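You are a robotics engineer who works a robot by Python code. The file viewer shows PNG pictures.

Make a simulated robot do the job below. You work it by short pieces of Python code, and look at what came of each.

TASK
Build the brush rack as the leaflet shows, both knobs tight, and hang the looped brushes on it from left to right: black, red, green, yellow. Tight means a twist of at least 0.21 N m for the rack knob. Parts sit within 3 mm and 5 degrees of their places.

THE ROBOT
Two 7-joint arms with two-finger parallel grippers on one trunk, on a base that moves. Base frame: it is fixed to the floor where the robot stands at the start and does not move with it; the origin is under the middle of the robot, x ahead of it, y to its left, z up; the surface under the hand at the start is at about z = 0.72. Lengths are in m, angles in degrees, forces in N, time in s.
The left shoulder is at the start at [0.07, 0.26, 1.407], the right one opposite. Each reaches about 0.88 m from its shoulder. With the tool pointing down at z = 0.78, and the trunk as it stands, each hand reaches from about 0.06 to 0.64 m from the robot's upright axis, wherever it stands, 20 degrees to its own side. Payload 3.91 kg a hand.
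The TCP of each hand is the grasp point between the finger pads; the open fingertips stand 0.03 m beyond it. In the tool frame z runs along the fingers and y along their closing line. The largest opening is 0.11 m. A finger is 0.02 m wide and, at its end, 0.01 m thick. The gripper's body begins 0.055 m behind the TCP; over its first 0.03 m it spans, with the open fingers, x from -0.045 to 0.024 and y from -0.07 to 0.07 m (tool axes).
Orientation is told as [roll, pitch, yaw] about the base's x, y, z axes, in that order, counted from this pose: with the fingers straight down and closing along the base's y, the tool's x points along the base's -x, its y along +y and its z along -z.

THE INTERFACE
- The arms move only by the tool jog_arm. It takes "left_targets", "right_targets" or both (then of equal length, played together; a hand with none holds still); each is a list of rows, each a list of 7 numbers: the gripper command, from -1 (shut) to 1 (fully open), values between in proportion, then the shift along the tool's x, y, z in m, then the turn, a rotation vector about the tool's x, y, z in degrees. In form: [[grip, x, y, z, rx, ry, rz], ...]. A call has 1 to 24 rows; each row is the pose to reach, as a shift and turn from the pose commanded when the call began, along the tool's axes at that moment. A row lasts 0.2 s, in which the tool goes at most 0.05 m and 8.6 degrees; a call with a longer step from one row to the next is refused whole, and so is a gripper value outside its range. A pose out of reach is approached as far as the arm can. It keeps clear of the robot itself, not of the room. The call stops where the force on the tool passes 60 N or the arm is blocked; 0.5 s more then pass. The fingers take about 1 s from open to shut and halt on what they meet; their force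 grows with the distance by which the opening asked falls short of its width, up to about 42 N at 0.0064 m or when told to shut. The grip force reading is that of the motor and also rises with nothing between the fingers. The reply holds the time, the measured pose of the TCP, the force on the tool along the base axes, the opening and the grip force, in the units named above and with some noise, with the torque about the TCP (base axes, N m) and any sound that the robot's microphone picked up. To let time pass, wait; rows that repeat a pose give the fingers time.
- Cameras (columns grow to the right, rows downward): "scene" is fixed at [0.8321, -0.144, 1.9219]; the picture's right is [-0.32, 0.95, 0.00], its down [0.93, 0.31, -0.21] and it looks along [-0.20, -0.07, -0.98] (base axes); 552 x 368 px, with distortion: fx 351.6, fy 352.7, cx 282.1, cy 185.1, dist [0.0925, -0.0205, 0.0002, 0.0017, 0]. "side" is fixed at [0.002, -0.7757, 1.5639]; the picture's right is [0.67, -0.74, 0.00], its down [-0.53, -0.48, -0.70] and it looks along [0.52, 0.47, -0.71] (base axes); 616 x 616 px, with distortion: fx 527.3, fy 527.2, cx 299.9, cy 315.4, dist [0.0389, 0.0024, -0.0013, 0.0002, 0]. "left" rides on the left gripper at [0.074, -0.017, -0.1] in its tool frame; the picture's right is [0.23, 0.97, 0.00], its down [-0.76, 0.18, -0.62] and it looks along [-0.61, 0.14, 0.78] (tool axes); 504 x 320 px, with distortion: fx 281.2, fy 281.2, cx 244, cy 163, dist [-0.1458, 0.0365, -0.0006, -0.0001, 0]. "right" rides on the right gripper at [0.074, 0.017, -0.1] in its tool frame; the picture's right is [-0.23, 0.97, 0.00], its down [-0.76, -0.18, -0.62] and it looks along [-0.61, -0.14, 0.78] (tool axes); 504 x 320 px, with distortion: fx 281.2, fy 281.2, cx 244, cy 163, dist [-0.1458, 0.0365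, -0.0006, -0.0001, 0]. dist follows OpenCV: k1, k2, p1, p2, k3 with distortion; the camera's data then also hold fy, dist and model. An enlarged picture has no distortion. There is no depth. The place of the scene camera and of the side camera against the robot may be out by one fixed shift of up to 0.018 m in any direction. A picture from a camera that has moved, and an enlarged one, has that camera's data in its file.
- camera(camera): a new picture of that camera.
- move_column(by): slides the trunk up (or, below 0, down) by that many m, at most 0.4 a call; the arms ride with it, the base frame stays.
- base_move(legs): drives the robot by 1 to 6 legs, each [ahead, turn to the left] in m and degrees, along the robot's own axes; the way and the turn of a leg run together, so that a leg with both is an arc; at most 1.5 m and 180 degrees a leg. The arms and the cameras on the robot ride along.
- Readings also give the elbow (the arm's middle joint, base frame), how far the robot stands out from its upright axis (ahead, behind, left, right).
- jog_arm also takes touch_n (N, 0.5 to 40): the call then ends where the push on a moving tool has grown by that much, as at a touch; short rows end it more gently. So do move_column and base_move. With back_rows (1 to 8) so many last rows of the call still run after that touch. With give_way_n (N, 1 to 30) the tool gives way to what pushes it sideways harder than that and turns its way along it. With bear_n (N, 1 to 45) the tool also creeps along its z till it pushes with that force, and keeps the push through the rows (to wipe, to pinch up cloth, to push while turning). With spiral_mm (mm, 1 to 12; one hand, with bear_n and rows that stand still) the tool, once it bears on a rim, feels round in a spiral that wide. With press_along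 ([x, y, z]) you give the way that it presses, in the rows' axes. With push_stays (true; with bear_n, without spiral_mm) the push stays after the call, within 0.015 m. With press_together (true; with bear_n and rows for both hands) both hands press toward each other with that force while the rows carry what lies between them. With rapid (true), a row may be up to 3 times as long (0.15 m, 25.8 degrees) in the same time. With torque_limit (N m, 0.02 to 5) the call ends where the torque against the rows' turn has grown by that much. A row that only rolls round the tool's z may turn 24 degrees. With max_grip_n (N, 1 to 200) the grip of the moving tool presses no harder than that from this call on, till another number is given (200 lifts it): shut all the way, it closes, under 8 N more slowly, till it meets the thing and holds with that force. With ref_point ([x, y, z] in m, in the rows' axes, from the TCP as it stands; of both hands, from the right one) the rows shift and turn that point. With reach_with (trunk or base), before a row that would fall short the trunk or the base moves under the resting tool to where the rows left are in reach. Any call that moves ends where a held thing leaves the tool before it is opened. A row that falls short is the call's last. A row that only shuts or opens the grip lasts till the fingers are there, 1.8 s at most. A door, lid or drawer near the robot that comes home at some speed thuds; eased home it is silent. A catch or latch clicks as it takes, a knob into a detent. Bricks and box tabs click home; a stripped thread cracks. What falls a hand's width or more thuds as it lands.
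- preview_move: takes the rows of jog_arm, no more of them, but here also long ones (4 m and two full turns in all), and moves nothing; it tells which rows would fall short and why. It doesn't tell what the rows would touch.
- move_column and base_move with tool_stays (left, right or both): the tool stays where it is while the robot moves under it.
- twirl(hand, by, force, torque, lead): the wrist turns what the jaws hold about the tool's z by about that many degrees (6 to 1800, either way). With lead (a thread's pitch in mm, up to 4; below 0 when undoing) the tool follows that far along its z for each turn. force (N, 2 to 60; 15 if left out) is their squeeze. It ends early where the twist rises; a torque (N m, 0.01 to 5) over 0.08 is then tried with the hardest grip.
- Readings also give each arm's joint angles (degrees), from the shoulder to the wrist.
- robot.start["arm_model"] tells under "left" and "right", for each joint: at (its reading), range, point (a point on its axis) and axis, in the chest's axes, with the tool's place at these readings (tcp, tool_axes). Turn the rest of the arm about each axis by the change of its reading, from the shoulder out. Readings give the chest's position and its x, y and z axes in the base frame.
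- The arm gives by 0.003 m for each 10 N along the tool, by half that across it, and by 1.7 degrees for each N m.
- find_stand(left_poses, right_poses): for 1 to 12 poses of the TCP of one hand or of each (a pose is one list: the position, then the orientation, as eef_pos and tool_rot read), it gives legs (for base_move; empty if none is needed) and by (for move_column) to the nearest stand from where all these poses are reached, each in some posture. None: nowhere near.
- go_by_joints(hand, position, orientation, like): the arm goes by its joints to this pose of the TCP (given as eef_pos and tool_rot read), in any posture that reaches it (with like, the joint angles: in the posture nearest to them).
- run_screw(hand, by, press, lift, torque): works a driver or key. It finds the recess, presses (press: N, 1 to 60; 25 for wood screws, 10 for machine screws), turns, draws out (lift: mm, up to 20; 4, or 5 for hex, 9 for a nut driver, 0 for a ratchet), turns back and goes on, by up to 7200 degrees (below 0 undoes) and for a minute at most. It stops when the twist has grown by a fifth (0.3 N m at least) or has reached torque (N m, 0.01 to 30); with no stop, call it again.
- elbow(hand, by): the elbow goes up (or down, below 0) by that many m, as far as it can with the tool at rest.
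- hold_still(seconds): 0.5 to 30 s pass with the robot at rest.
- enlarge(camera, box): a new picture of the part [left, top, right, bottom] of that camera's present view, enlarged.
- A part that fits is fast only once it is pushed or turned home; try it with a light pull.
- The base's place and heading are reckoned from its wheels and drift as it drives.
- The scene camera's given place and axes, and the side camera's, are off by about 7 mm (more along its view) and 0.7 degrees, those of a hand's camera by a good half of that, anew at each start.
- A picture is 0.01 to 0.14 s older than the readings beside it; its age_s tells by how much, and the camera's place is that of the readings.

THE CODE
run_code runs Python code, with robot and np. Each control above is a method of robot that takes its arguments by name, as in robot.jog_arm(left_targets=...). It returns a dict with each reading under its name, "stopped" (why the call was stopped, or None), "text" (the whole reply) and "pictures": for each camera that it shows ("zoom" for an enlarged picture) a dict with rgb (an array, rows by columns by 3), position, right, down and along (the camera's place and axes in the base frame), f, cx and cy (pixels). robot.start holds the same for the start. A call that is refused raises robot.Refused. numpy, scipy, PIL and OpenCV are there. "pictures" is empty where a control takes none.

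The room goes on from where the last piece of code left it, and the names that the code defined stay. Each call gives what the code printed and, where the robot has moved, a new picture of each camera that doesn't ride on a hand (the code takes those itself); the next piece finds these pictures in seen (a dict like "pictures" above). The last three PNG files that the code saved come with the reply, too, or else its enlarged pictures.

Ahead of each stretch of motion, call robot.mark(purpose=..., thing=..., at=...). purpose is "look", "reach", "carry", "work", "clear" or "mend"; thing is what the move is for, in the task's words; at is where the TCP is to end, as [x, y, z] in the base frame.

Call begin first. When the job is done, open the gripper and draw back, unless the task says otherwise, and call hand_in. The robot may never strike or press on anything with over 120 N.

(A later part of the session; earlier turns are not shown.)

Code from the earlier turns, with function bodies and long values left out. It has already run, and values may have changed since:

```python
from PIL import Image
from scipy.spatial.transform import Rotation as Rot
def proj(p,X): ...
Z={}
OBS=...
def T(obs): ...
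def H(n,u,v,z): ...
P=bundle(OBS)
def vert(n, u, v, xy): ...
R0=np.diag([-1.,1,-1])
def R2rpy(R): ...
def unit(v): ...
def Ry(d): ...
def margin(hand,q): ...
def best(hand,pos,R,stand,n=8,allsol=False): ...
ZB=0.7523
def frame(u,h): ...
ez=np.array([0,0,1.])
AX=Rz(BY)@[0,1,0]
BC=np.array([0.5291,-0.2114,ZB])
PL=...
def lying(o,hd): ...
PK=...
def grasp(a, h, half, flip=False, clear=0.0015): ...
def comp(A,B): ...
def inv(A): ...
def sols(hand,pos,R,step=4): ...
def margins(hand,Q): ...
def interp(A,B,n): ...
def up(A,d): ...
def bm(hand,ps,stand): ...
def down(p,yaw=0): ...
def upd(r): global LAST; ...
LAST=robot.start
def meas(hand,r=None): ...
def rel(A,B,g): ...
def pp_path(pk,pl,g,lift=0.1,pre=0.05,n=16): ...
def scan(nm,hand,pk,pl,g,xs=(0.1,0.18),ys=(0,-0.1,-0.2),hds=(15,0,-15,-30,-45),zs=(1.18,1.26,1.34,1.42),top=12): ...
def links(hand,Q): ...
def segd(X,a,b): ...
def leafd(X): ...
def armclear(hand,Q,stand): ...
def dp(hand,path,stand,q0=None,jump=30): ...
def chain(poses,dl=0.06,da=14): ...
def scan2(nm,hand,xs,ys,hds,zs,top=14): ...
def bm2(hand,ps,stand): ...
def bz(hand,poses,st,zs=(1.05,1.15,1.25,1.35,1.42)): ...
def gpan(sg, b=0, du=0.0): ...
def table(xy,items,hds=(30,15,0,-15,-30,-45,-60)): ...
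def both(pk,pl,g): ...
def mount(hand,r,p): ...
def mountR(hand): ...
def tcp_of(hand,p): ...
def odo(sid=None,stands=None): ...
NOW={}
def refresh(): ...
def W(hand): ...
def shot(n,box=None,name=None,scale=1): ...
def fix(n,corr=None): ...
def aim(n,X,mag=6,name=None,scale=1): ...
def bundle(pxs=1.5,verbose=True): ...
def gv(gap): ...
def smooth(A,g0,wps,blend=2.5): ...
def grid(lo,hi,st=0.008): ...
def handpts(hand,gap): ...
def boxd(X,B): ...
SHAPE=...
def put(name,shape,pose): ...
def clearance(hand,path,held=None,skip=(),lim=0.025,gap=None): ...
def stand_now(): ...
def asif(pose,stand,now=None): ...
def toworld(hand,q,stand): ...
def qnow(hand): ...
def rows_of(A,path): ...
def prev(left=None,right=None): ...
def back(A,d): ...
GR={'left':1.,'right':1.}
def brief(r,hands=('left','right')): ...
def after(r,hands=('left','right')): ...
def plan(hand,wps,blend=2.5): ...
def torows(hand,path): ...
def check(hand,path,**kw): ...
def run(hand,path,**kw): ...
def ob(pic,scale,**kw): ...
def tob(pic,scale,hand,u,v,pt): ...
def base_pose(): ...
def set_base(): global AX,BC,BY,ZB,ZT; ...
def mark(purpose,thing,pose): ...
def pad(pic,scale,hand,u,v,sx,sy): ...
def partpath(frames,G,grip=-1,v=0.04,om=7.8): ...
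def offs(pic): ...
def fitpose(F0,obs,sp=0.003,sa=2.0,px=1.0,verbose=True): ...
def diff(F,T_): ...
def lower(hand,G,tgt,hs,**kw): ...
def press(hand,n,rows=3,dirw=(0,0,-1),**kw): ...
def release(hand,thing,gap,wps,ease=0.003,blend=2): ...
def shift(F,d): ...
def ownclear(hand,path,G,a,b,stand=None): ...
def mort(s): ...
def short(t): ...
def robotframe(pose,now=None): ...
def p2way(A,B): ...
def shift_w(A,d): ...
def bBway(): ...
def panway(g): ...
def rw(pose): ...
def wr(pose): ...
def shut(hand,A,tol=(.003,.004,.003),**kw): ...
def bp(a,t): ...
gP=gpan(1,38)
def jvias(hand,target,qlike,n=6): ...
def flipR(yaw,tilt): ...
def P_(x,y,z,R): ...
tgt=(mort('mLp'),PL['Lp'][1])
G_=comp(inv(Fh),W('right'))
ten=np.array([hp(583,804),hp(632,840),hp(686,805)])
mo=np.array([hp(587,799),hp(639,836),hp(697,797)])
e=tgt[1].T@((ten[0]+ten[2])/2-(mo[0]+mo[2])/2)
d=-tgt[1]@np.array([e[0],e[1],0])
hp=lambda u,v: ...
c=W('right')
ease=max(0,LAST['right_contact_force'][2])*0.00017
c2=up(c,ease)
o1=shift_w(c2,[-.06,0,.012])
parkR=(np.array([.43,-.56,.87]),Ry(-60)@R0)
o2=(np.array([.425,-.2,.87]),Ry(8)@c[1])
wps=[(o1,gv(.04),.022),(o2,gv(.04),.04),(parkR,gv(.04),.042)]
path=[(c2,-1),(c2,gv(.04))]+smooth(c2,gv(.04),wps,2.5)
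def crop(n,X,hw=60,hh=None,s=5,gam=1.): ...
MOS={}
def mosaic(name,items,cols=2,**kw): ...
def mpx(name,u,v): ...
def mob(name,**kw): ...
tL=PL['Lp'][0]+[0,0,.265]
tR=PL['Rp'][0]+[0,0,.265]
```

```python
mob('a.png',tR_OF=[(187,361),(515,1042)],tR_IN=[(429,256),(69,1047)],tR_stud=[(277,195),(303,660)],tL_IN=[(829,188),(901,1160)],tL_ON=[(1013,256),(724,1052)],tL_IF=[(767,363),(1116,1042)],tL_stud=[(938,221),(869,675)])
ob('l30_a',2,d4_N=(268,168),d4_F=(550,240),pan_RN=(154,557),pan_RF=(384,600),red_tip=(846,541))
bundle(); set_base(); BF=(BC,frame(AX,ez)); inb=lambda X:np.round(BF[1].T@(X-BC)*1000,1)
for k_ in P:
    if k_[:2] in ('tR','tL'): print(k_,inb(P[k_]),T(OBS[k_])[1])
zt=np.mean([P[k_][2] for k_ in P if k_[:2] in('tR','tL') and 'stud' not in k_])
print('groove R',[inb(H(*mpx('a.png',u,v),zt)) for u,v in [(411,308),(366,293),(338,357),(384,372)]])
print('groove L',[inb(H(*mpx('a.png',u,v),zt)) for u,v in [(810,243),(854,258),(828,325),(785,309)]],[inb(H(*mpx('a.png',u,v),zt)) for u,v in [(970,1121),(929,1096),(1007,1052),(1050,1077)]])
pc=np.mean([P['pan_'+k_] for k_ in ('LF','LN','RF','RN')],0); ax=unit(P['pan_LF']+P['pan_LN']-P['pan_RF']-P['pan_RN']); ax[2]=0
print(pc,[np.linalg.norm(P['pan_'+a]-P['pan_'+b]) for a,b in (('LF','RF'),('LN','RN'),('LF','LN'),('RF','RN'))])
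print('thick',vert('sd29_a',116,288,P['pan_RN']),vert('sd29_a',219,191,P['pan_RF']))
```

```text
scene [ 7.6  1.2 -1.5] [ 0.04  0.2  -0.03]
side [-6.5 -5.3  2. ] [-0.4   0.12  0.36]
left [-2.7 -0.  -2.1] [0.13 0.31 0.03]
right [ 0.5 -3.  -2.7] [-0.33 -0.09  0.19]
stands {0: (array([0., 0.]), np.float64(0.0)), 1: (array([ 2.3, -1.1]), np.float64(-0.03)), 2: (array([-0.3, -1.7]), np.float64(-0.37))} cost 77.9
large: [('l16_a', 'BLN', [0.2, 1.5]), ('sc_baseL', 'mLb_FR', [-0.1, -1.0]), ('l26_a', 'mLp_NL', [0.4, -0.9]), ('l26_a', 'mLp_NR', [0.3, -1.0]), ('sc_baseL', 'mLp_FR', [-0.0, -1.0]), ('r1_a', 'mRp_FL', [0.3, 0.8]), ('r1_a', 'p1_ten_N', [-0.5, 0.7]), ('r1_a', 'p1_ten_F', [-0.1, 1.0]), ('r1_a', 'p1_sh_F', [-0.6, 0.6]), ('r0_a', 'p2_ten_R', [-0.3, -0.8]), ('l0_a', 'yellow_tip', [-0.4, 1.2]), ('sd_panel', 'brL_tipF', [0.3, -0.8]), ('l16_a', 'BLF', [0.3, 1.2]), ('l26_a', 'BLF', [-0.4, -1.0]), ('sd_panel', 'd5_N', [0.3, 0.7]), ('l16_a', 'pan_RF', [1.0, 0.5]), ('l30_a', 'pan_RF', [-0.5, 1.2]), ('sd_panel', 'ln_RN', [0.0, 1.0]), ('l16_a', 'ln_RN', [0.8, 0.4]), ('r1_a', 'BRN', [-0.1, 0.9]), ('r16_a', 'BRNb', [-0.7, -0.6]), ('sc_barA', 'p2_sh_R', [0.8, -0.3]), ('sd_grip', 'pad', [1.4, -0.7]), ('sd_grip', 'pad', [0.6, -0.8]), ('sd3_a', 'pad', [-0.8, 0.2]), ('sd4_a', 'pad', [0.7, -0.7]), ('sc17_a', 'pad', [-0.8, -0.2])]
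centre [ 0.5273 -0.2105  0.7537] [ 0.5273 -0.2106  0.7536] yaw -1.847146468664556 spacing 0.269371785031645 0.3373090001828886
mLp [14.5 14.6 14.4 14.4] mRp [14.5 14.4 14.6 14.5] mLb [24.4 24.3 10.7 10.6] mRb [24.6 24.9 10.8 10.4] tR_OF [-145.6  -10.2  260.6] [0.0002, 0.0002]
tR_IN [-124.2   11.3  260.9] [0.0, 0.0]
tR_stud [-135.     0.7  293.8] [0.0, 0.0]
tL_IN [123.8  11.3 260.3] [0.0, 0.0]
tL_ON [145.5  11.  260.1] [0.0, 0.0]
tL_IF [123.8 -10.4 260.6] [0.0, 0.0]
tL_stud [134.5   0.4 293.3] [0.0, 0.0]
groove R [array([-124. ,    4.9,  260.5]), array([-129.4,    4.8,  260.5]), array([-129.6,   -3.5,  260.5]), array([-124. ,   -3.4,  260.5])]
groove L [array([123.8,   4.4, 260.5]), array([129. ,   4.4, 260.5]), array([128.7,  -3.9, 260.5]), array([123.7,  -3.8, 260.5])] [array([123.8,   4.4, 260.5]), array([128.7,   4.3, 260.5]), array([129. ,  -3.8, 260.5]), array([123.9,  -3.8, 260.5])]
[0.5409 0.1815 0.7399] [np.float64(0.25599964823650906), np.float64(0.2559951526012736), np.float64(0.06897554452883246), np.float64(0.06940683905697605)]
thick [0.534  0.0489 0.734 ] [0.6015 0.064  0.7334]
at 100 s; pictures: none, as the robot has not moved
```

```python
CMD={h:NOW[h] for h in ('left','right')}
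def blendp(A,B,k): return A[0]+(B[0]-A[0])*k,A[1]@Rot.from_rotvec(Rot.from_matrix(A[1].T@B[1]).as_rotvec()*k).as_matrix()
def C(hand): return comp(odo(),CMD[hand])
def torows(hand,path): return rows_of(C(hand),path)
def plan(hand,wps,blend=2.5): return smooth(C(hand),GR[hand],wps,blend)
def resync(*hands):
    for h in hands or ('left','right'): CMD[h]=NOW[h]
def run(hand,path,**kw):
    r=robot.jog_arm(**{hand+'_targets':torows(hand,path)},**kw); GR[hand]=path[-1][1]; after(r,(hand,))
    t=wr(path[-1][0]); CMD[hand]=NOW[hand] if (r['stopped'] or np.linalg.norm(t[0]-NOW[hand][0])>.006) else blendp(t,NOW[hand],.3)
    print(' off target mm',np.round((W(hand)[0]-path[-1][0][0])*1000,1)); return r
def run2(pL,pR,**kw):
    n=max(len(pL),len(pR)); pL=(pL+[pL[-1]]*n)[:n]; pR=(pR+[pR[-1]]*n)[:n]
    t=robot.preview_move(left_targets=torows('left',pL),right_targets=torows('right',pR))['text']; assert t.startswith('every'),t
    r=robot.jog_arm(left_targets=torows('left',pL),right_targets=torows('right',pR),**kw); after(r)
    for h,p in (('left',pL),('right',pR)):
        GR[h]=p[-1][1]; t=wr(p[-1][0]); CMD[h]=NOW[h] if (r['stopped'] or np.linalg.norm(t[0]-NOW[h][0])>.006) else blendp(t,NOW[h],.3)
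    return r
def shut(hand,A,tol=(.003,.004,.003),**kw):
    c=W(hand); e=c[1].T@(A[0]-c[0]); print('error in tool axes',np.round(e*1000,1))
    assert (np.abs(e)<tol).all() and np.linalg.norm(LAST[hand+'_contact_force'])<3
    r=robot.jog_arm(**{hand+'_targets':[[-1,0,0,0,0,0,0]]*2},**kw); GR[hand]=-1; after(r,(hand,)); CMD[hand]=blendp(CMD[hand],NOW[hand],.5); return r
def release(hand,thing,gap,wps,ease=0.,blend=2):
    c=up(C(hand),ease); path=([(c,GR[hand])] if ease else [])+[(c,gv(gap))]+smooth(c,gv(gap),wps,blend)
    mark('clear',thing,path[-1][0]); r=run(hand,path)
    if ease: resync(hand)
    return r
PK['pan']=(pc-[0,0,.003],frame(ax,np.cross(ax,ez))); SHAPE['pan']=[([-.128,-.003,-.0346],[.128,.003,.0346])]; put('pan','pan',PK['pan'])
PL['pan']=(BC+[0,0,.03+.0346]+BF[1][:,1]*.0005,frame(AX,ez)); PL['bar']=(BC+[0,0,.2605]+BF[1][:,1]*.0005,frame(AX,ez))
Ap,Bp=both('pan','pan',gP)
path=plan('left',[(back(Ap,.012),GR['left'],0.025),(Ap,GR['left'],0.008)],blend=2)
assert check('left',path)
mark('reach','panel',Ap); run('left',path)
shut('left',Ap)
shot('l31',name='a.png',scale=2)
aim('sd31_a',PK['pan'][0],4,'b.png',1)
aim('sc31_a',PK['pan'][0],6,'c.png',2)
```

```text
6 rows, max step 0.022 m 0.0 deg (rv 0.0)
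 preview: every row is in reach
 clearance: finger-pan 11.4mm@3; finger-table 7.2mm@5;
t=101.5 stopped=None
 left pos [0.5383, 0.1957, 0.7585] rot [0.0, -38.2, -77.9] F [-0.8, -0.3, -0.2] T [0.03, -0.01, 0.0] gap 0.0918 gf 0.1 q [69.2, 44.2, -114.8, 85.8, -20.4, 13.1, 50.1] 
 stand [0.0402, -0.0682, 3.4] 1.2432 {"left joints allow a turn about the tool's z of": [230.0, -140.0]}
 off target mm [ 0.7 -1.   1.8]
error in tool axes [ 2.  -0.4  0.8]
t=102.5 stopped=None
 left pos [0.5383, 0.196, 0.7585] rot [0.0, -38.2, -77.9] F [-0.3, 0.7, 0.1] T [0.03, 0.02, -0.03] gap 0.0689 gf 42.1 q [69.1, 44.2, -114.8, 85.8, -20.5, 13.1, 50.0] 
 stand [0.0402, -0.0682, 3.4] 1.2432 {'left_mean force': [0.0, 0.2, 0.36], 'right_mean force': [0.15, 0.0, 0.13], "left joints allow a turn about the tool's z of": [230.0, -140.0]}
at 103 s; pictures: scene, side, a.png, b.png, c.png
```

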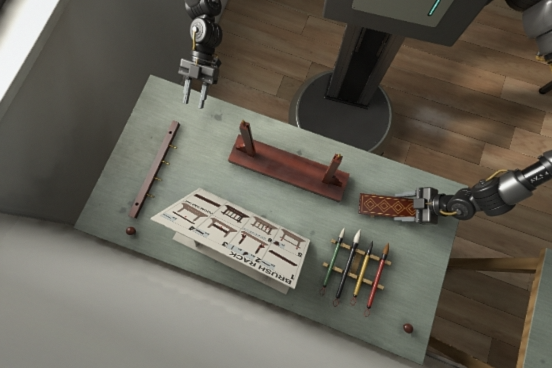

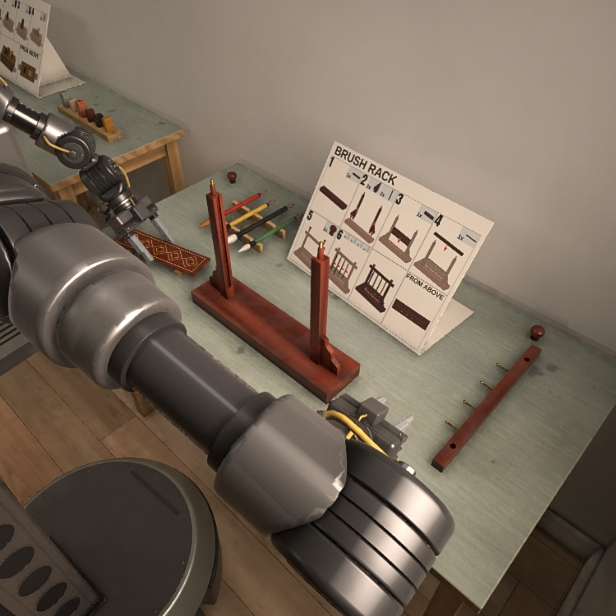

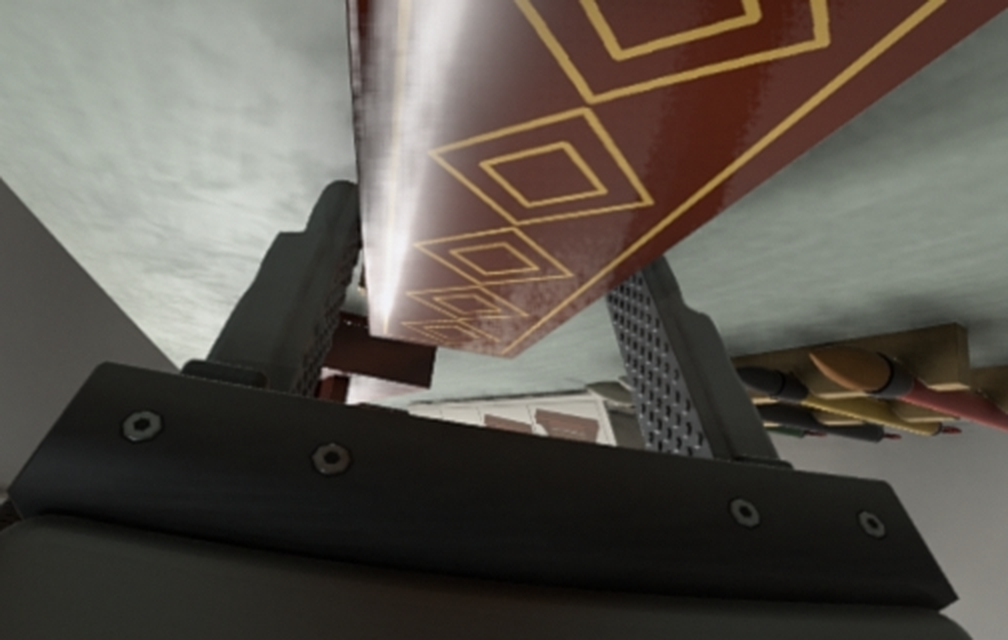

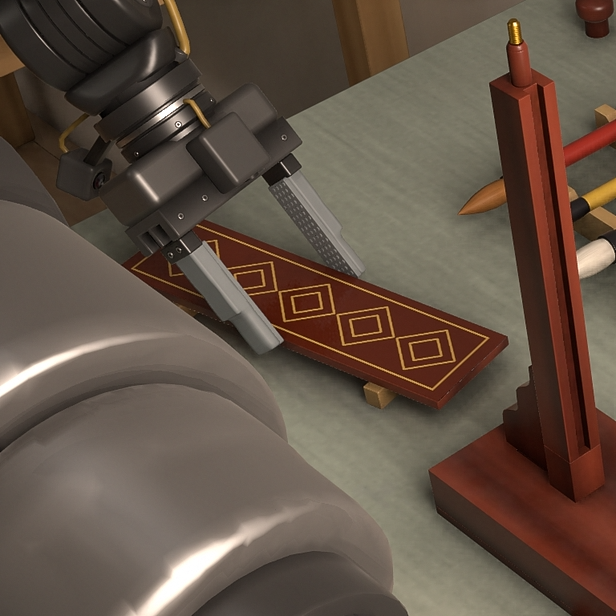

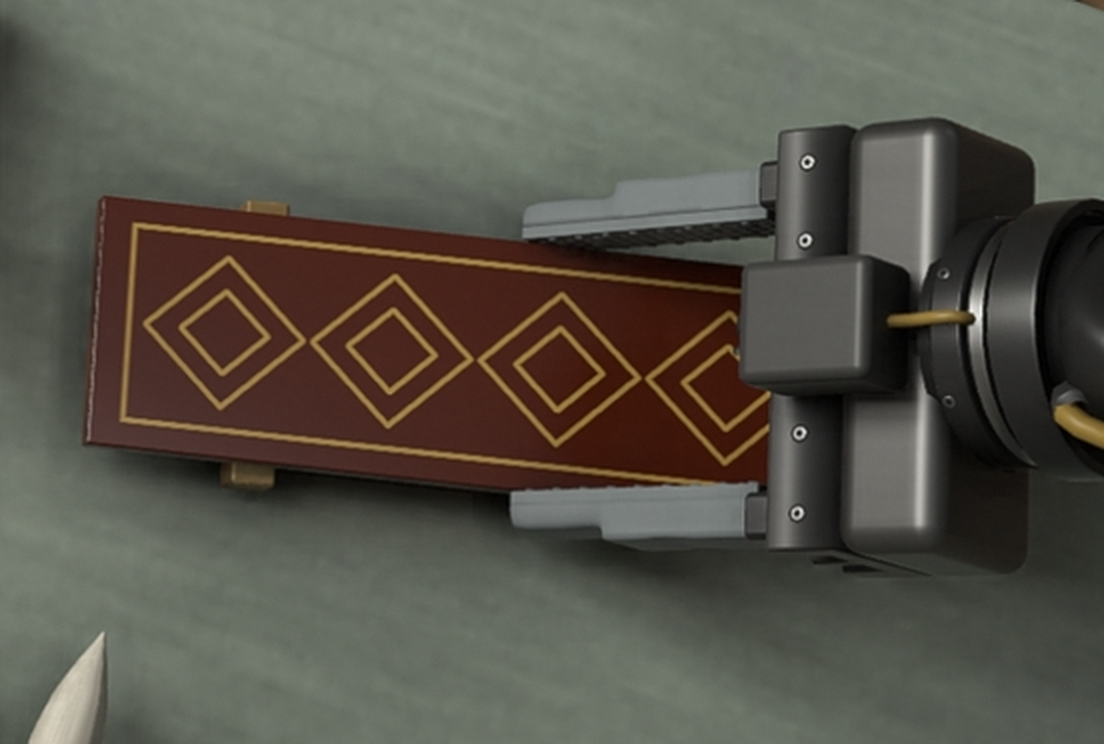

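```python
c=W('left'); F=PK['pan']; dy=c[1][:,1]@(c[0]-F[0]); F=(F[0]+c[1][:,1]*dy,F[1]); G_=comp(inv(F),c); print(G_[0])
T2=shift(PL['pan'],[0,.014,.237]); T1=shift(PL['pan'],[.03,.055,.24])
def fr_(p,k): return np.array(p),blendp(F,T2,k)[1]
frames=[(shift_w(F,[-.004,0,.035]),.02),(fr_([.51,.16,.86],.3),.04),(fr_([.475,.07,.96],.7),.04),(fr_([.465,-.06,1.035],.97),.04),(T1,.04),(T2,.02)]
path=plan('left',[(comp(f,G_),-1,v,7.5) for f,v in frames])
ok=check('left',path,held=('pan',G_),skip=('pan',),gap=.069,lim=.045)
print(short(prev(left=[wr(p) for p,_ in path[1::2]]+[wr(comp(f,G_)) for f in (T2,up(PL['pan'],.23),up(PL['pan'],.12),up(PL['pan'],-.004))]+[wr(back(comp(PL['pan'],G_),.07))])))
```

```text
[0.0147 0.0216 0.    ]
22 rows, max step 0.040 m 7.5 deg (rv 7.5)
 preview: every row is in reach
 clearance: finger-table 12.3mm@0; held-table 17.3mm@0; held-p2 5.0mm@21; held-p1 5.4mm@21;
OK
at 103 s; pictures: scene, side
```

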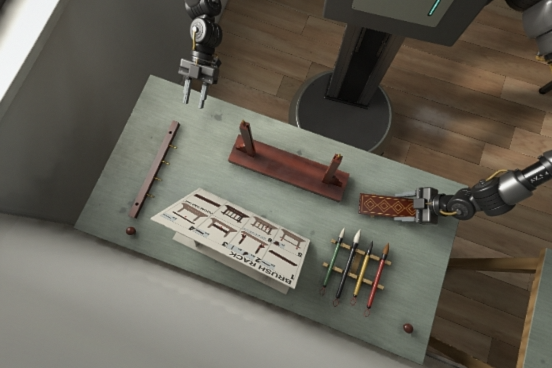

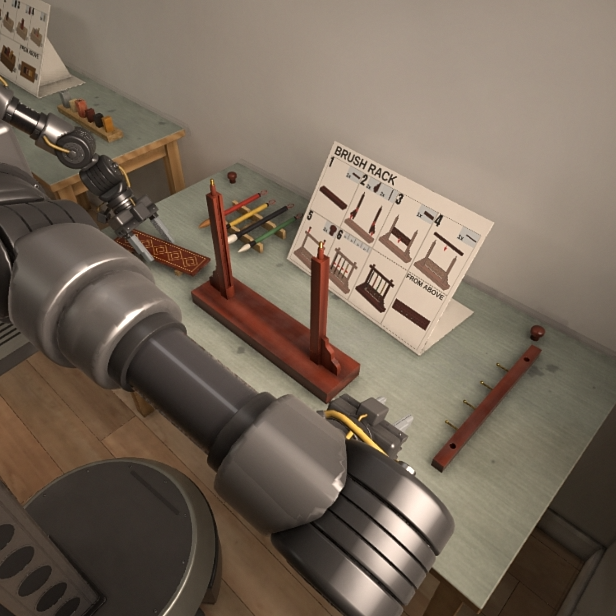

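```python
import inspect
print(len(path))
for p in path: print(np.round(p[0][0],3), np.round(R2rpy(p[0][1]),0), p[1])
print(clearance('left',path[:-4],held=('pan',G_),skip=('pan',),gap=.069,lim=.06))
```

```text
22
[0.538 0.196 0.762] [  0. -38. -78.] -1.0
[0.536 0.196 0.774] [  0. -38. -78.] -1.0
[0.532 0.194 0.794] [  3. -38. -80.] -1.0
[0.525 0.19  0.816] [  9. -39. -85.] -1.0
[0.515 0.184 0.839] [ 19. -38. -91.] -1.0
[0.505 0.177 0.862] [ 28. -37. -98.] -1.0
[0.495 0.166 0.884] [  37.  -35. -104.] -1.0
[0.486 0.15  0.903] [  45.  -32. -109.] -1.0
[0.478 0.131 0.922] [  53.  -29. -114.] -1.0
[0.469 0.113 0.941] [  60.  -25. -118.] -1.0
[0.46  0.092 0.959] [  66.  -21. -122.] -1.0
[0.454 0.066 0.978] [  72.  -16. -125.] -1.0
[0.451 0.032 0.996] [  77.  -12. -127.] -1.0
[ 0.447 -0.003  1.014] [  82.   -7. -128.] -1.0
[ 0.446 -0.039  1.03 ] [  86.   -4. -129.] -1.0
[ 0.446 -0.077  1.042] [  88.   -1. -130.] -1.0
[ 0.449 -0.116  1.049] [  89.   -1. -130.] -1.0
[ 0.454 -0.15   1.055] [  90.   -0. -130.] -1.0
[ 0.465 -0.172  1.057] [  90.    0. -130.] -1.0
[ 0.479 -0.185  1.056] [  90.    0. -130.] -1.0
[ 0.489 -0.192  1.056] [  90.    0. -130.] -1.0
[ 0.492 -0.195  1.055] [  90.    0. -130.] -1
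finger-table 12.3mm@0; cam-table 58.4mm@0; held-table 17.3mm@0; held-base 54.9mm@1; held-brushes 46.7mm@0; held-p2 23.0mm@10; finger-p2 46.4mm@15; held-p1 56.9mm@17;
at 103 s; pictures: none, as the robot has not moved
```

```python
mark('carry','panel',path[-1][0]); r=run('left',path)
Fp=comp(W('left'),inv(G_)); diff(Fp,PL['pan'])
print(SHAPE['pan'], PL['pan'])
shot('sc_pan0',None,'a.png',2); shot('sd_pan0',None,'b.png',1.5); shot('l_pan0',None,'c.png',2)
```

```text
t=107.3 stopped=None
 left pos [0.4929, -0.1947, 1.0545] rot [89.9, -0.2, -129.8] F [-0.5, 0.2, -1.7] T [0.02, 0.03, -0.02] gap 0.0689 gf 41.5 q [36.4, 2.2, -86.6, 116.9, 49.6, -44.0, -83.7] 
 stand [0.0402, -0.0682, 3.4] 1.2432 {"left joints allow a turn about the tool's z of": [100.0, -220.0]}
 off target mm [ 1.2  0.  -0.8]
part vs place: mm [  0.18  12.67 236.19] deg [0.24 0.19 0.33]
[([-0.128, -0.003, -0.0346], [0.128, 0.003, 0.0346])] (array([ 0.5268, -0.2105,  0.8183]), array([[ 0.0322, -0.9995,  0.    ],
       [ 0.9995,  0.0322,  0.    ],
       [ 0.    ,  0.    ,  1.    ]]))
Traceback (most recent call last):
  File "code110", line 4, in <module>
    shot('sc_pan0',None,'a.png',2); shot('sd_pan0',None,'b.png',1.5); shot('l_pan0',None,'c.png',2)
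                                    ~~~~^^^^^^^^^^^^^^^^^^^^^^^^^^^^
  File "code33", line 26, in shot
    if scale!=1: im=im.resize((im.width*scale,im.height*scale),Image.LANCZOS)
                    ~~~~~~~~~^^^^^^^^^^^^^^^^^^^^^^^^^^^^^^^^^^^^^^^^^^^^^^^^
TypeError: 'float' object cannot be interpreted as an integer
at 107 s; pictures: scene, side, a.png
```

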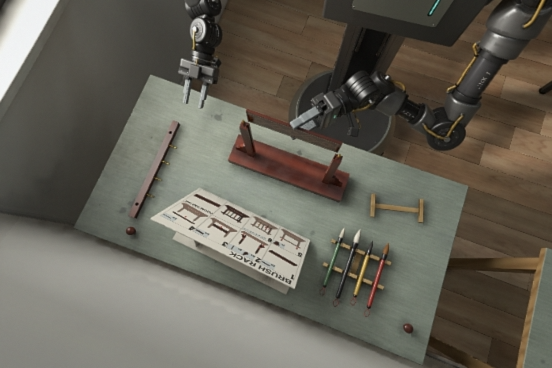

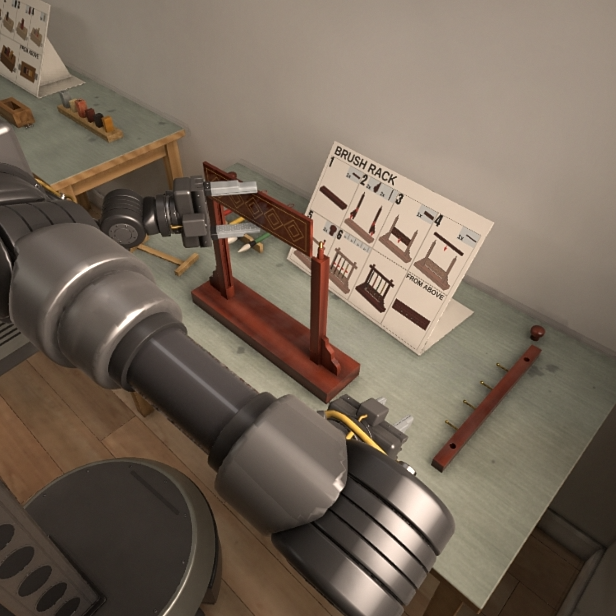

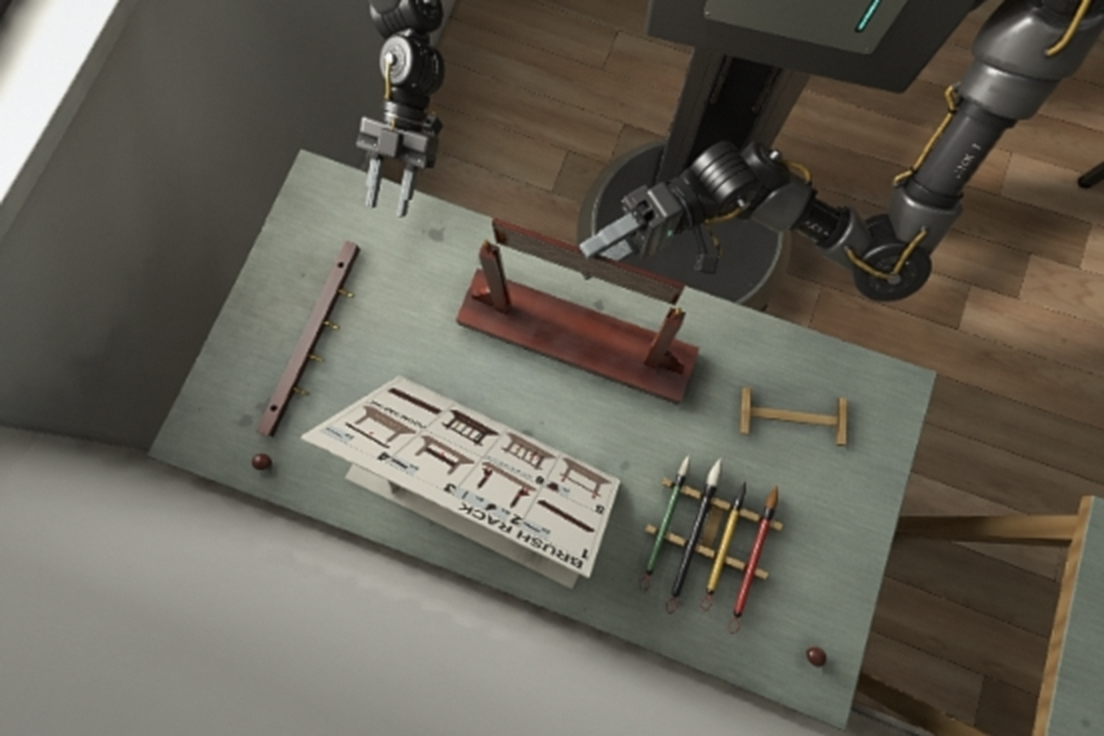

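```python
def pp(F,pt): return F[0]+F[1]@np.array(pt)
print({k:np.round(v,4).tolist() for k,v in P.items() if k.startswith('tR') or k.startswith('tL')})
eR=pp(Fp,(-.128,0,-.005)); eL=pp(Fp,(.128,0,-.005))
aim('sd_panR',eR,6); aim('sd_panL',eL,6); aim('sc_panR',eR,6); aim('sc_panL',eL,6)
def save(n,file,s=1,gam=1):
    a=PIC[n]['rgb'].astype(float)/255; im=Image.fromarray((255*a**gam).astype(np.uint8)); 
    if s!=1: im=im.resize((int(im.width*s),int(im.height*s)),Image.LANCZOS)
    im.save(file)
```

```text
{'tR_OF': [0.5328, -0.3564, 1.0143], 'tR_IN': [0.512, -0.3343, 1.0146], 'tR_stud': [0.5222, -0.3454, 1.0475], 'tL_IN': [0.52, -0.0864, 1.0139], 'tL_ON': [0.521, -0.0648, 1.0138], 'tL_IF': [0.5417, -0.0872, 1.0143], 'tL_stud': [0.5312, -0.0762, 1.047]}
at 107 s; pictures: 707_zoom.png, 709_zoom.png, 711_zoom.png
```

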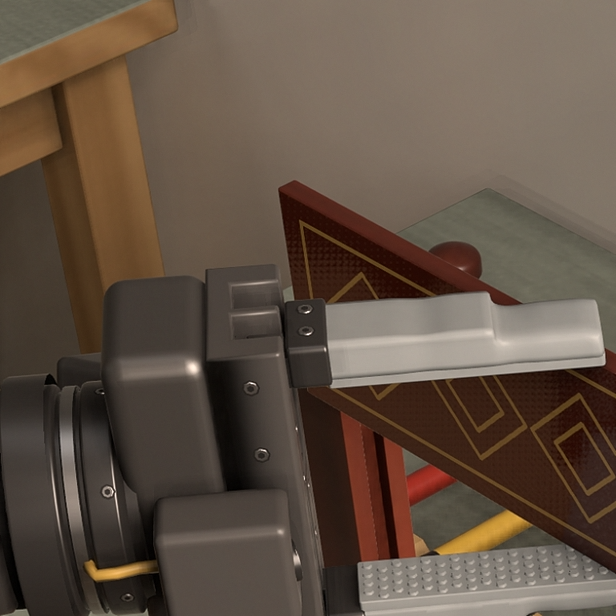

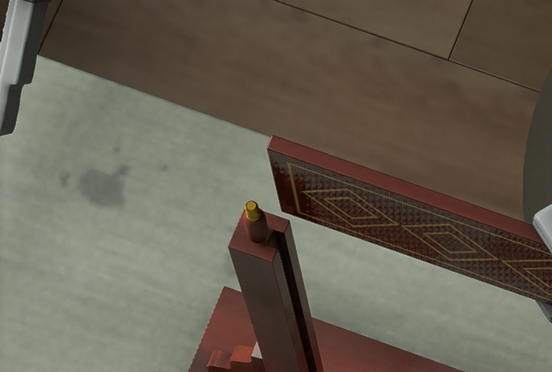

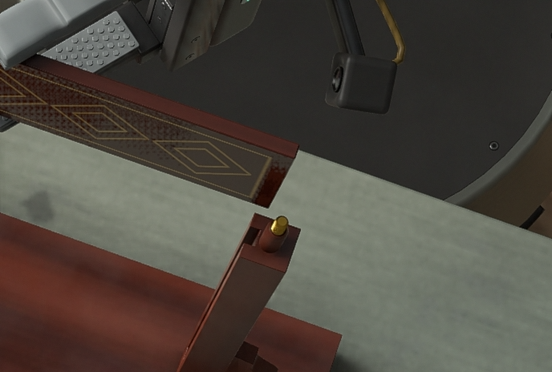

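```python
mosaic('a.png',[('sc_panR',pp(Fp,(-.128,-.005,-.005))),('sc_panL',pp(Fp,(.128,-.005,-.005)))],hw=70,hh=80,s=5,gam=.7)
mosaic('b.png',[('sd_panR',pp(Fp,(-.128,0,.0346))),('sd_panR',pp(Fp,(-.128,-.005,-.03))),('sd_panL',pp(Fp,(.128,0,.0346)))],cols=3,hw=55,hh=70,s=4,gam=.7)
Image.fromarray(Z['sd_panR']['rgb']).save('c.png')
```

```text
at 107 s; pictures: a.png, b.png, c.png
```

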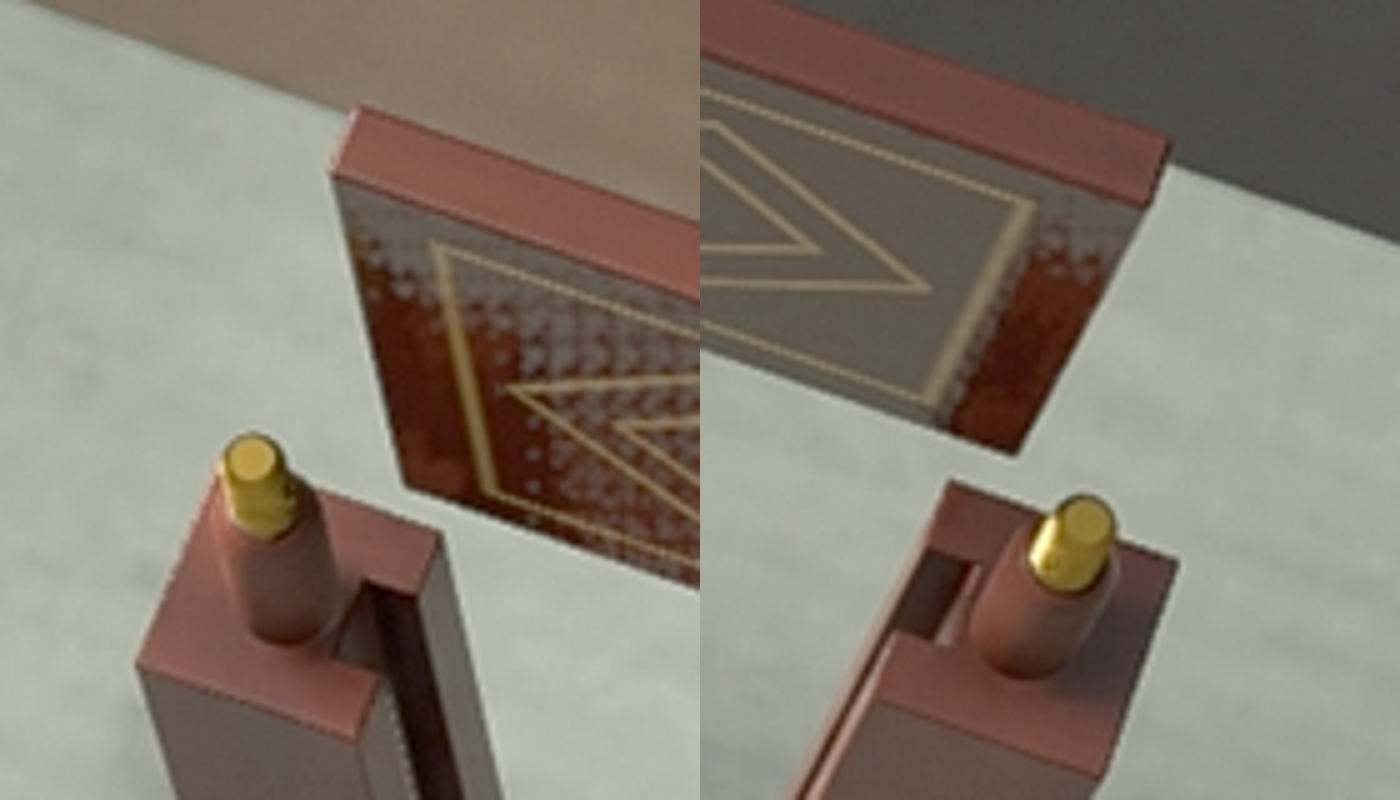

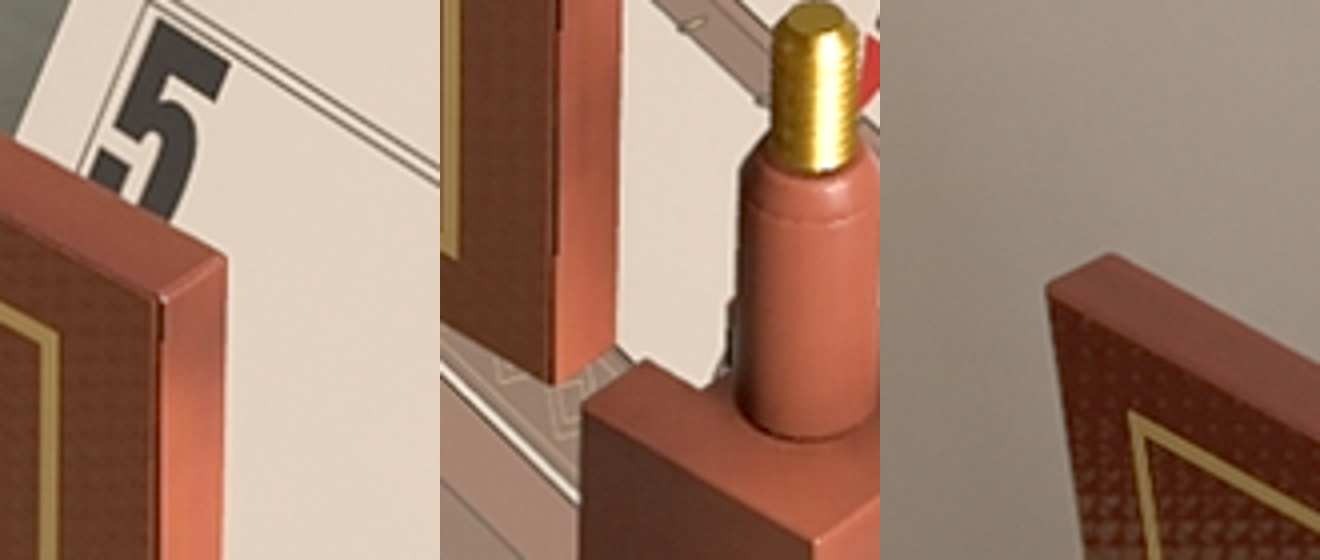

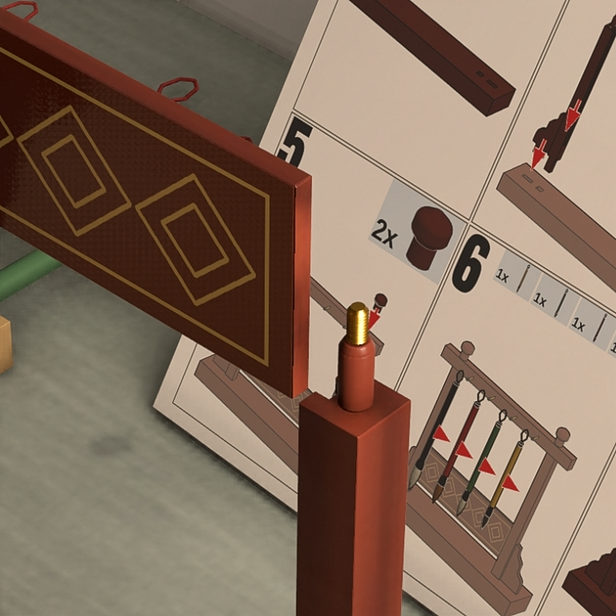

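```python
mob('a.png',tR_OF=[(136,666)],tR_IN=[(443,532)],tR_stud=[(252,456)],tL_IN=[(950,479)],tL_ON=[(1180,561)],tL_IF=[(866,700)],tL_stud=[(1088,518)])
mob('b.png',tR_IN=[(582,405)],tR_stud=[(818,18)])
def mo(name,u,v,pt): n,a,b=mpx(name,u,v); return (n,1,a,b,pt)
L,Hh,t=.128,.0346,.003
obs=[mo('a.png',359,105,(-L,t,Hh)),mo('a.png',332,176,(-L,-t,Hh)),mo('a.png',406,488,(-L,-t,-Hh)),
     mo('a.png',1172,137,(L,t,Hh)),mo('a.png',1147,208,(L,-t,Hh)),mo('a.png',1016,457,(L,-t,-Hh)),
     mo('b.png',161,298,(-L,t,Hh)),mo('b.png',227,257,(-L,-t,Hh)),mo('b.png',553,387,(-L,t,-Hh)),mo('b.png',616,345,(-L,-t,-Hh)),
     mo('b.png',1045,290,(L,t,Hh)),mo('b.png',1112,252,(L,-t,Hh))]
F=fitpose(Fp,obs); diff(F,PL['pan'])
G2=comp(inv(F),W('left')); print(G2[0],G_[0])
for k in ('tR_stud','tL_stud','tR_IN','tR_OF','tL_IN','tL_IF'): print(k,np.round(PL['pan'][1].T@(P[k]-PL['pan'][0])*1000,1))
# groove corners
for nm,(u,v) in dict(Rn=(414,597),Rf=(384,678),Ln=(926,546),Lf=(892,628)).items():
    n,a,b=mpx('a.png',u,v); o=offs(n); X=H(n,a-o[0],b-o[1],1.0143); print(nm,np.round(PL['pan'][1].T@(X-PL['pan'][0])*1000,1))
```

```text
offsets {'sc_panR': [0.1, 0.3], 'sd_panL': [0.0, 0.0], 'sc_panL': [-0.3, -0.1], 'sd_panR': [0.7, 0.8]} moved [-2.06  0.47  1.57] [-0.03 -0.1  -0.1 ] res [[-0.6, 0.7], [-0.3, -0.9], [-0.6, -0.7], [0.3, 1.5], [0.8, 0.4], [0.1, -0.1], [0.3, 0.1], [-0.3, 0.3], [0.7, 0.0], [-0.0, 0.2], [-0.2, -1.2], [-1.0, 0.7]]
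part vs place: mm [  0.58  14.75 237.76] deg [0.14 0.22 0.22]
[ 0.0142  0.0196 -0.0015] [0.0147 0.0216 0.    ]
tR_stud [-135.     0.2  229.2]
tL_stud [134.5  -0.1 228.7]
tR_IN [-124.2   10.8  196.3]
tR_OF [-145.6  -10.7  196. ]
tL_IN [123.8  10.8 195.7]
tL_IF [123.8 -10.9 196. ]
Rn [-124.4    4.2  196. ]
Rf [-124.1   -4.   196. ]
Ln [123.9   4.  196. ]
Lf [123.5  -4.3 196. ]
at 107 s; pictures: none, as the robot has not moved
```

```python
G_=G2
PLp=shift(PL['pan'],[-.0002,0,0])
# command offset: commanded minus measured now
def tgt_cmd(hand,Ttool):
    return comp(C(hand),comp(inv(W(hand)),Ttool))
print(np.round((C('left')[0]-W('left')[0])*1000,2))
A1=comp(shift(PLp,[0,.010,.237]),G_); A2=comp(shift(PLp,[0,.004,.236]),G_); A3=comp(shift(PLp,[0,0,.2335]),G_)
path=[(A1,-1),(A2,-1),(A3,-1)]
check('left',path,held=('pan',G_),skip=('pan',),gap=.069,lim=.01)
mark('carry','panel',comp(PLp,G_)); r=run('left',path,touch_n=2.5)
Fp=comp(W('left'),inv(G_)); diff(Fp,PLp)
eR=pp(Fp,(-.128,0,-.005)); eL=pp(Fp,(.128,0,-.005))
aim('sd_panR2',eR,6); aim('sc_panR2',eR,6); aim('sc_panL2',eL,6)
mosaic('a.png',[('sc_panR2',pp(Fp,(-.128,0,-.005))),('sc_panL2',pp(Fp,(.128,0,-.005)))],hw=70,hh=80,s=5,gam=.7)
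mosaic('b.png',[('sd_panR2',pp(Fp,(-.128,0,.0346))),('sd_panR2',pp(Fp,(-.128,0,-.028)))],cols=2,hw=55,hh=70,s=4,gam=.7)
```

```text
[-0.87 -0.01  0.54]
3 rows, max step 0.006 m 0.3 deg (rv 0.1)
 preview: every row is in reach
 clearance: held-p1 1.8mm@2; held-p2 1.5mm@2;
t=108.5 stopped=None
 left pos [0.5078, -0.1951, 1.0515] rot [89.9, -0.3, -129.9] F [-0.5, -0.4, -2.0] T [0.06, 0.06, 0.0] gap 0.0689 gf 41.8 q [38.1, 3.1, -85.9, 114.5, 46.1, -43.3, -78.7] 
 stand [0.0402, -0.0682, 3.4] 1.2432 {"left joints allow a turn about the tool's z of": [100.0, -190.0]}
 off target mm [0.1 0.8 1.2]
part vs place: mm [  0.89  -0.15 234.74] deg [0.21 0.24 0.13]
at 109 s; pictures: scene, side, a.png, b.png
```

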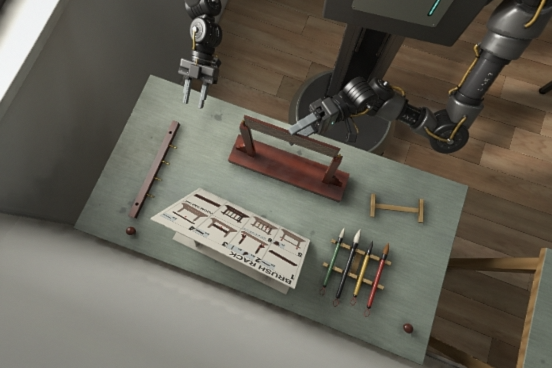

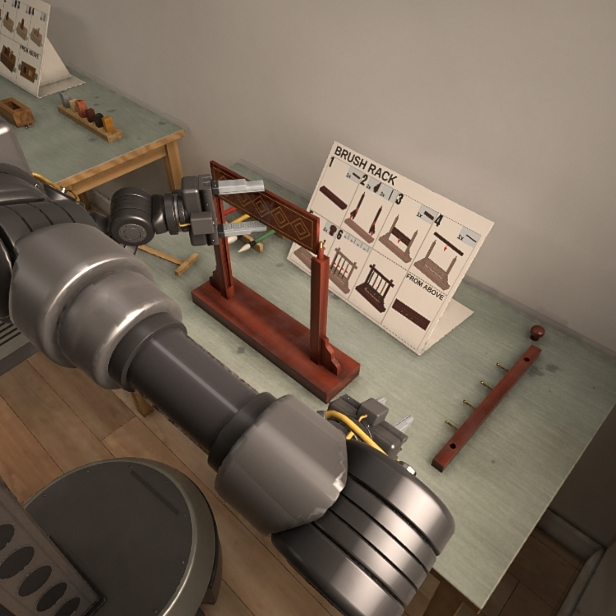

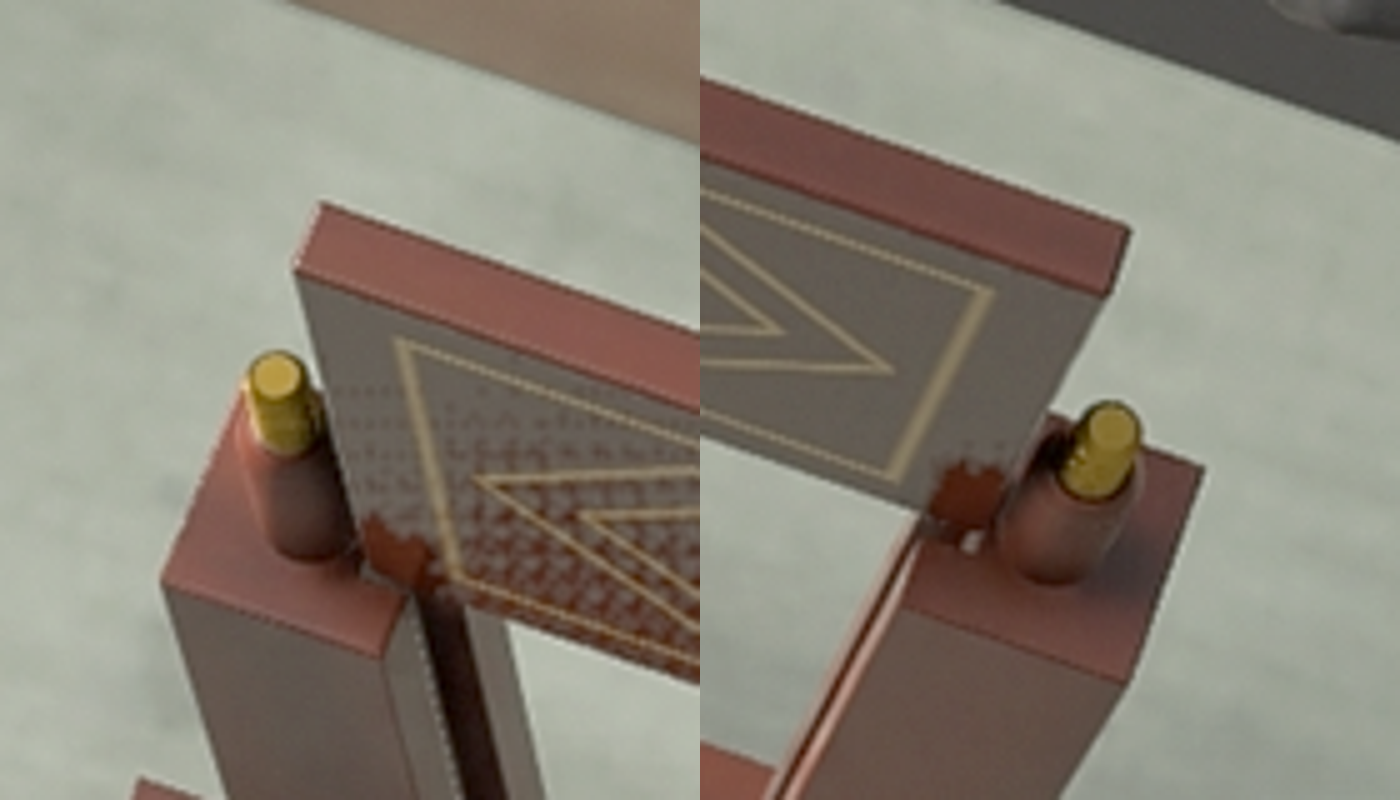

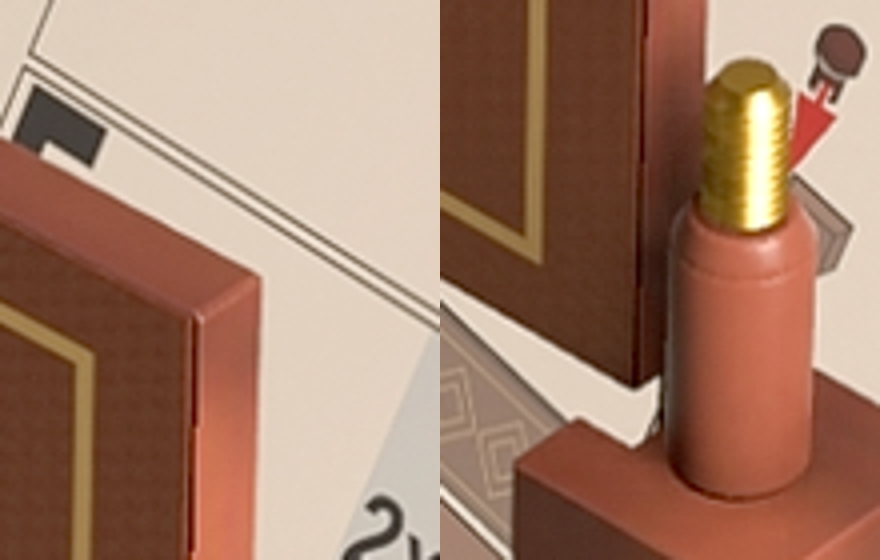

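```python
mob('a.png',tR_OF=[(160,584)],tR_stud=[(278,374)],tL_ON=[(1207,468)],tL_IF=[(893,607)],tL_stud=[(1114,425)])
mob('b.png',tR_IN=[(514,464)],tR_stud=[(750,76)])
obs=[mo('a.png',321,201,(-L,t,Hh)),mo('a.png',293,272,(-L,-t,Hh)),mo('a.png',1133,227,(L,t,Hh)),mo('a.png',1108,297,(L,-t,Hh)),
     mo('b.png',197,318,(-L,t,Hh)),mo('b.png',263,277,(-L,-t,Hh)),mo('b.png',635,389,(-L,t,-Hh))]
F=fitpose(Fp,obs,sa=.3); diff(F,PLp)
G_=blendp(G_,comp(inv(F),W('left')),.5); diff(comp(W('left'),inv(G_)),PLp); diff(comp(C('left'),inv(G_)),PLp)
hs=[.231,.226,.218,.205]+list(np.arange(.185,.01,-.02))+[.008,.002,-.003]
path=[(comp(shift(PLp,[-.0003,0,h]),G_),-1) for h in hs]
ok=check('left',path,held=('pan',G_),skip=('pan',),gap=.069,lim=.012)
assert ok
mark('work','panel',comp(PLp,G_)); r=run('left',path,touch_n=4)
print(r['text'][:600]); diff(comp(W('left'),inv(G_)),PLp)
```

```text
offsets {'sd_panR2': [0.4, 0.5], 'sc_panR2': [0.2, 0.5], 'sc_panL2': [-0.2, 0.0]} moved [ 0.2  -0.14 -0.8 ] [0.15 0.03 0.08] res [[-0.5, 0.7], [-0.1, -1.0], [0.1, 0.6], [0.5, -0.3], [0.3, -0.3], [-0.6, 0.1], [0.3, 0.3]]
part vs place: mm [  0.76  -0.36 233.93] deg [0.24 0.09 0.21]
part vs place: mm [  0.82  -0.26 234.34] deg [0.22 0.16 0.17]
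part vs place: mm [  0.2   -0.15 233.47] deg [ 0.08 -0.    0.08]
16 rows, max step 0.020 m 0.3 deg (rv 0.1)
 preview: every row is in reach
 clearance: held-p1 -4.1mm@4; held-p2 -3.1mm@3; body-base 3.5mm@15; finger-base 11.0mm@15;
t=118.8 stopped=stopped in row 16 (left hand): the force on the tool changed by as much as was asked; the commanded pose now lies on the row's line, as far along as the tool got
 left pos [0.5061, -0.1965, 0.8189] rot [90.3, 0.1, -130.0] F [0.1, -0.5, -0.1] T [-0.09, 0.0, -0.02] gap 0.0689 gf 41.6 q [26.3, 2.4, -93.8, 75.8, 45.1, -7.1, -59.3] 
 stand [0.0402, -0.0682, 3.4] 1.243 {"left joints allow a turn about the tool's z of": [140.0, -190.0], 'stopped in row 16 (left hand)': "the force on the tool changed by as much as was asked; the commanded pose now lies on the row's line, as far along as the tool got"}
 off target mm [-1.4 -0.4  4.8]
clock: 118.8
left_eef_pos: [0.5061, -0.1948, 0.8191]
left_tool_rot: [90.3, 0.1, -129.7]
left_contact_force: [0.1, -0.5, -0.1]
left_wrist_torque: [-0.09, 0.0, -0.02]
left_finger_gap: 0.0689
left_grasp_force: 41.6
left_joint angles: [26.3, 2.4, -93.8, 75.8, 45.1, -7.1, -59.3]
left_elbow: [0.2628, 0.1927, 0.9017]
right_eef_pos: [0.4334, -0.5598, 0.8682]
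right_tool_rot: [0.2, -59.9, 0.2]
right_contact_force: [0.0, 0.0, 0.3]
right_wrist_torque: [0.03, -0.01, 0.01]
right_finger_gap: 0.0405
right_grasp_force: 0.0
right_joint angles: [-21.2, 85.9, -52.7, 120.9, 49.6, -24.4, 64.4]
right_elbow: [0.1437,
part vs place: mm [-0.72  1.42  1.95] deg [-0.34  0.12  0.07]
at 119 s; pictures: scene, side
```

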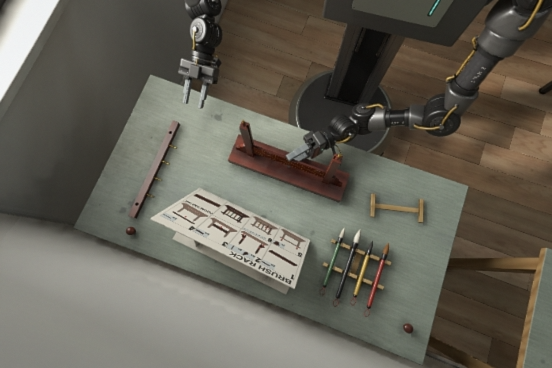

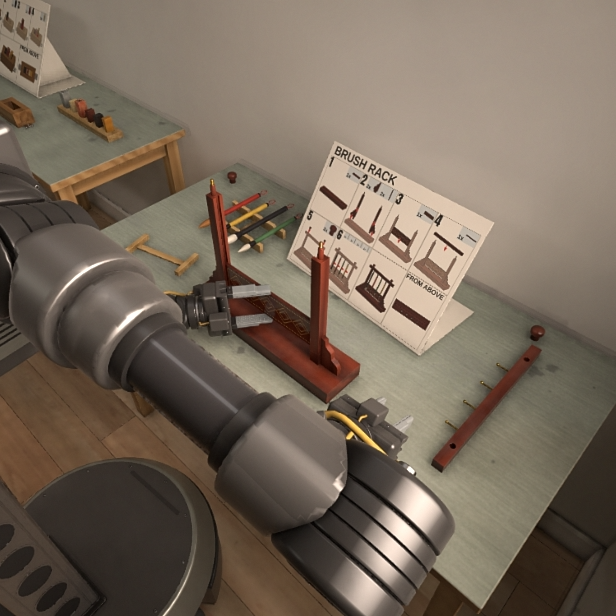

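```python
Fp=comp(W('left'),inv(G_))
aim('sd_panL3',pp(Fp,(.12,0,0)),6,'a.png',2); aim('sd_panR3',pp(Fp,(-.11,0,0)),6,'b.png',1); shot('l_pan3',None,'c.png',2)
print(clearance('left',[(W('left'),gv(.08))],skip=('pan',),lim=.02))
```

```text
finger-base 10.1mm@0; body-base 8.1mm@0;
at 119 s; pictures: a.png, b.png, c.png
```

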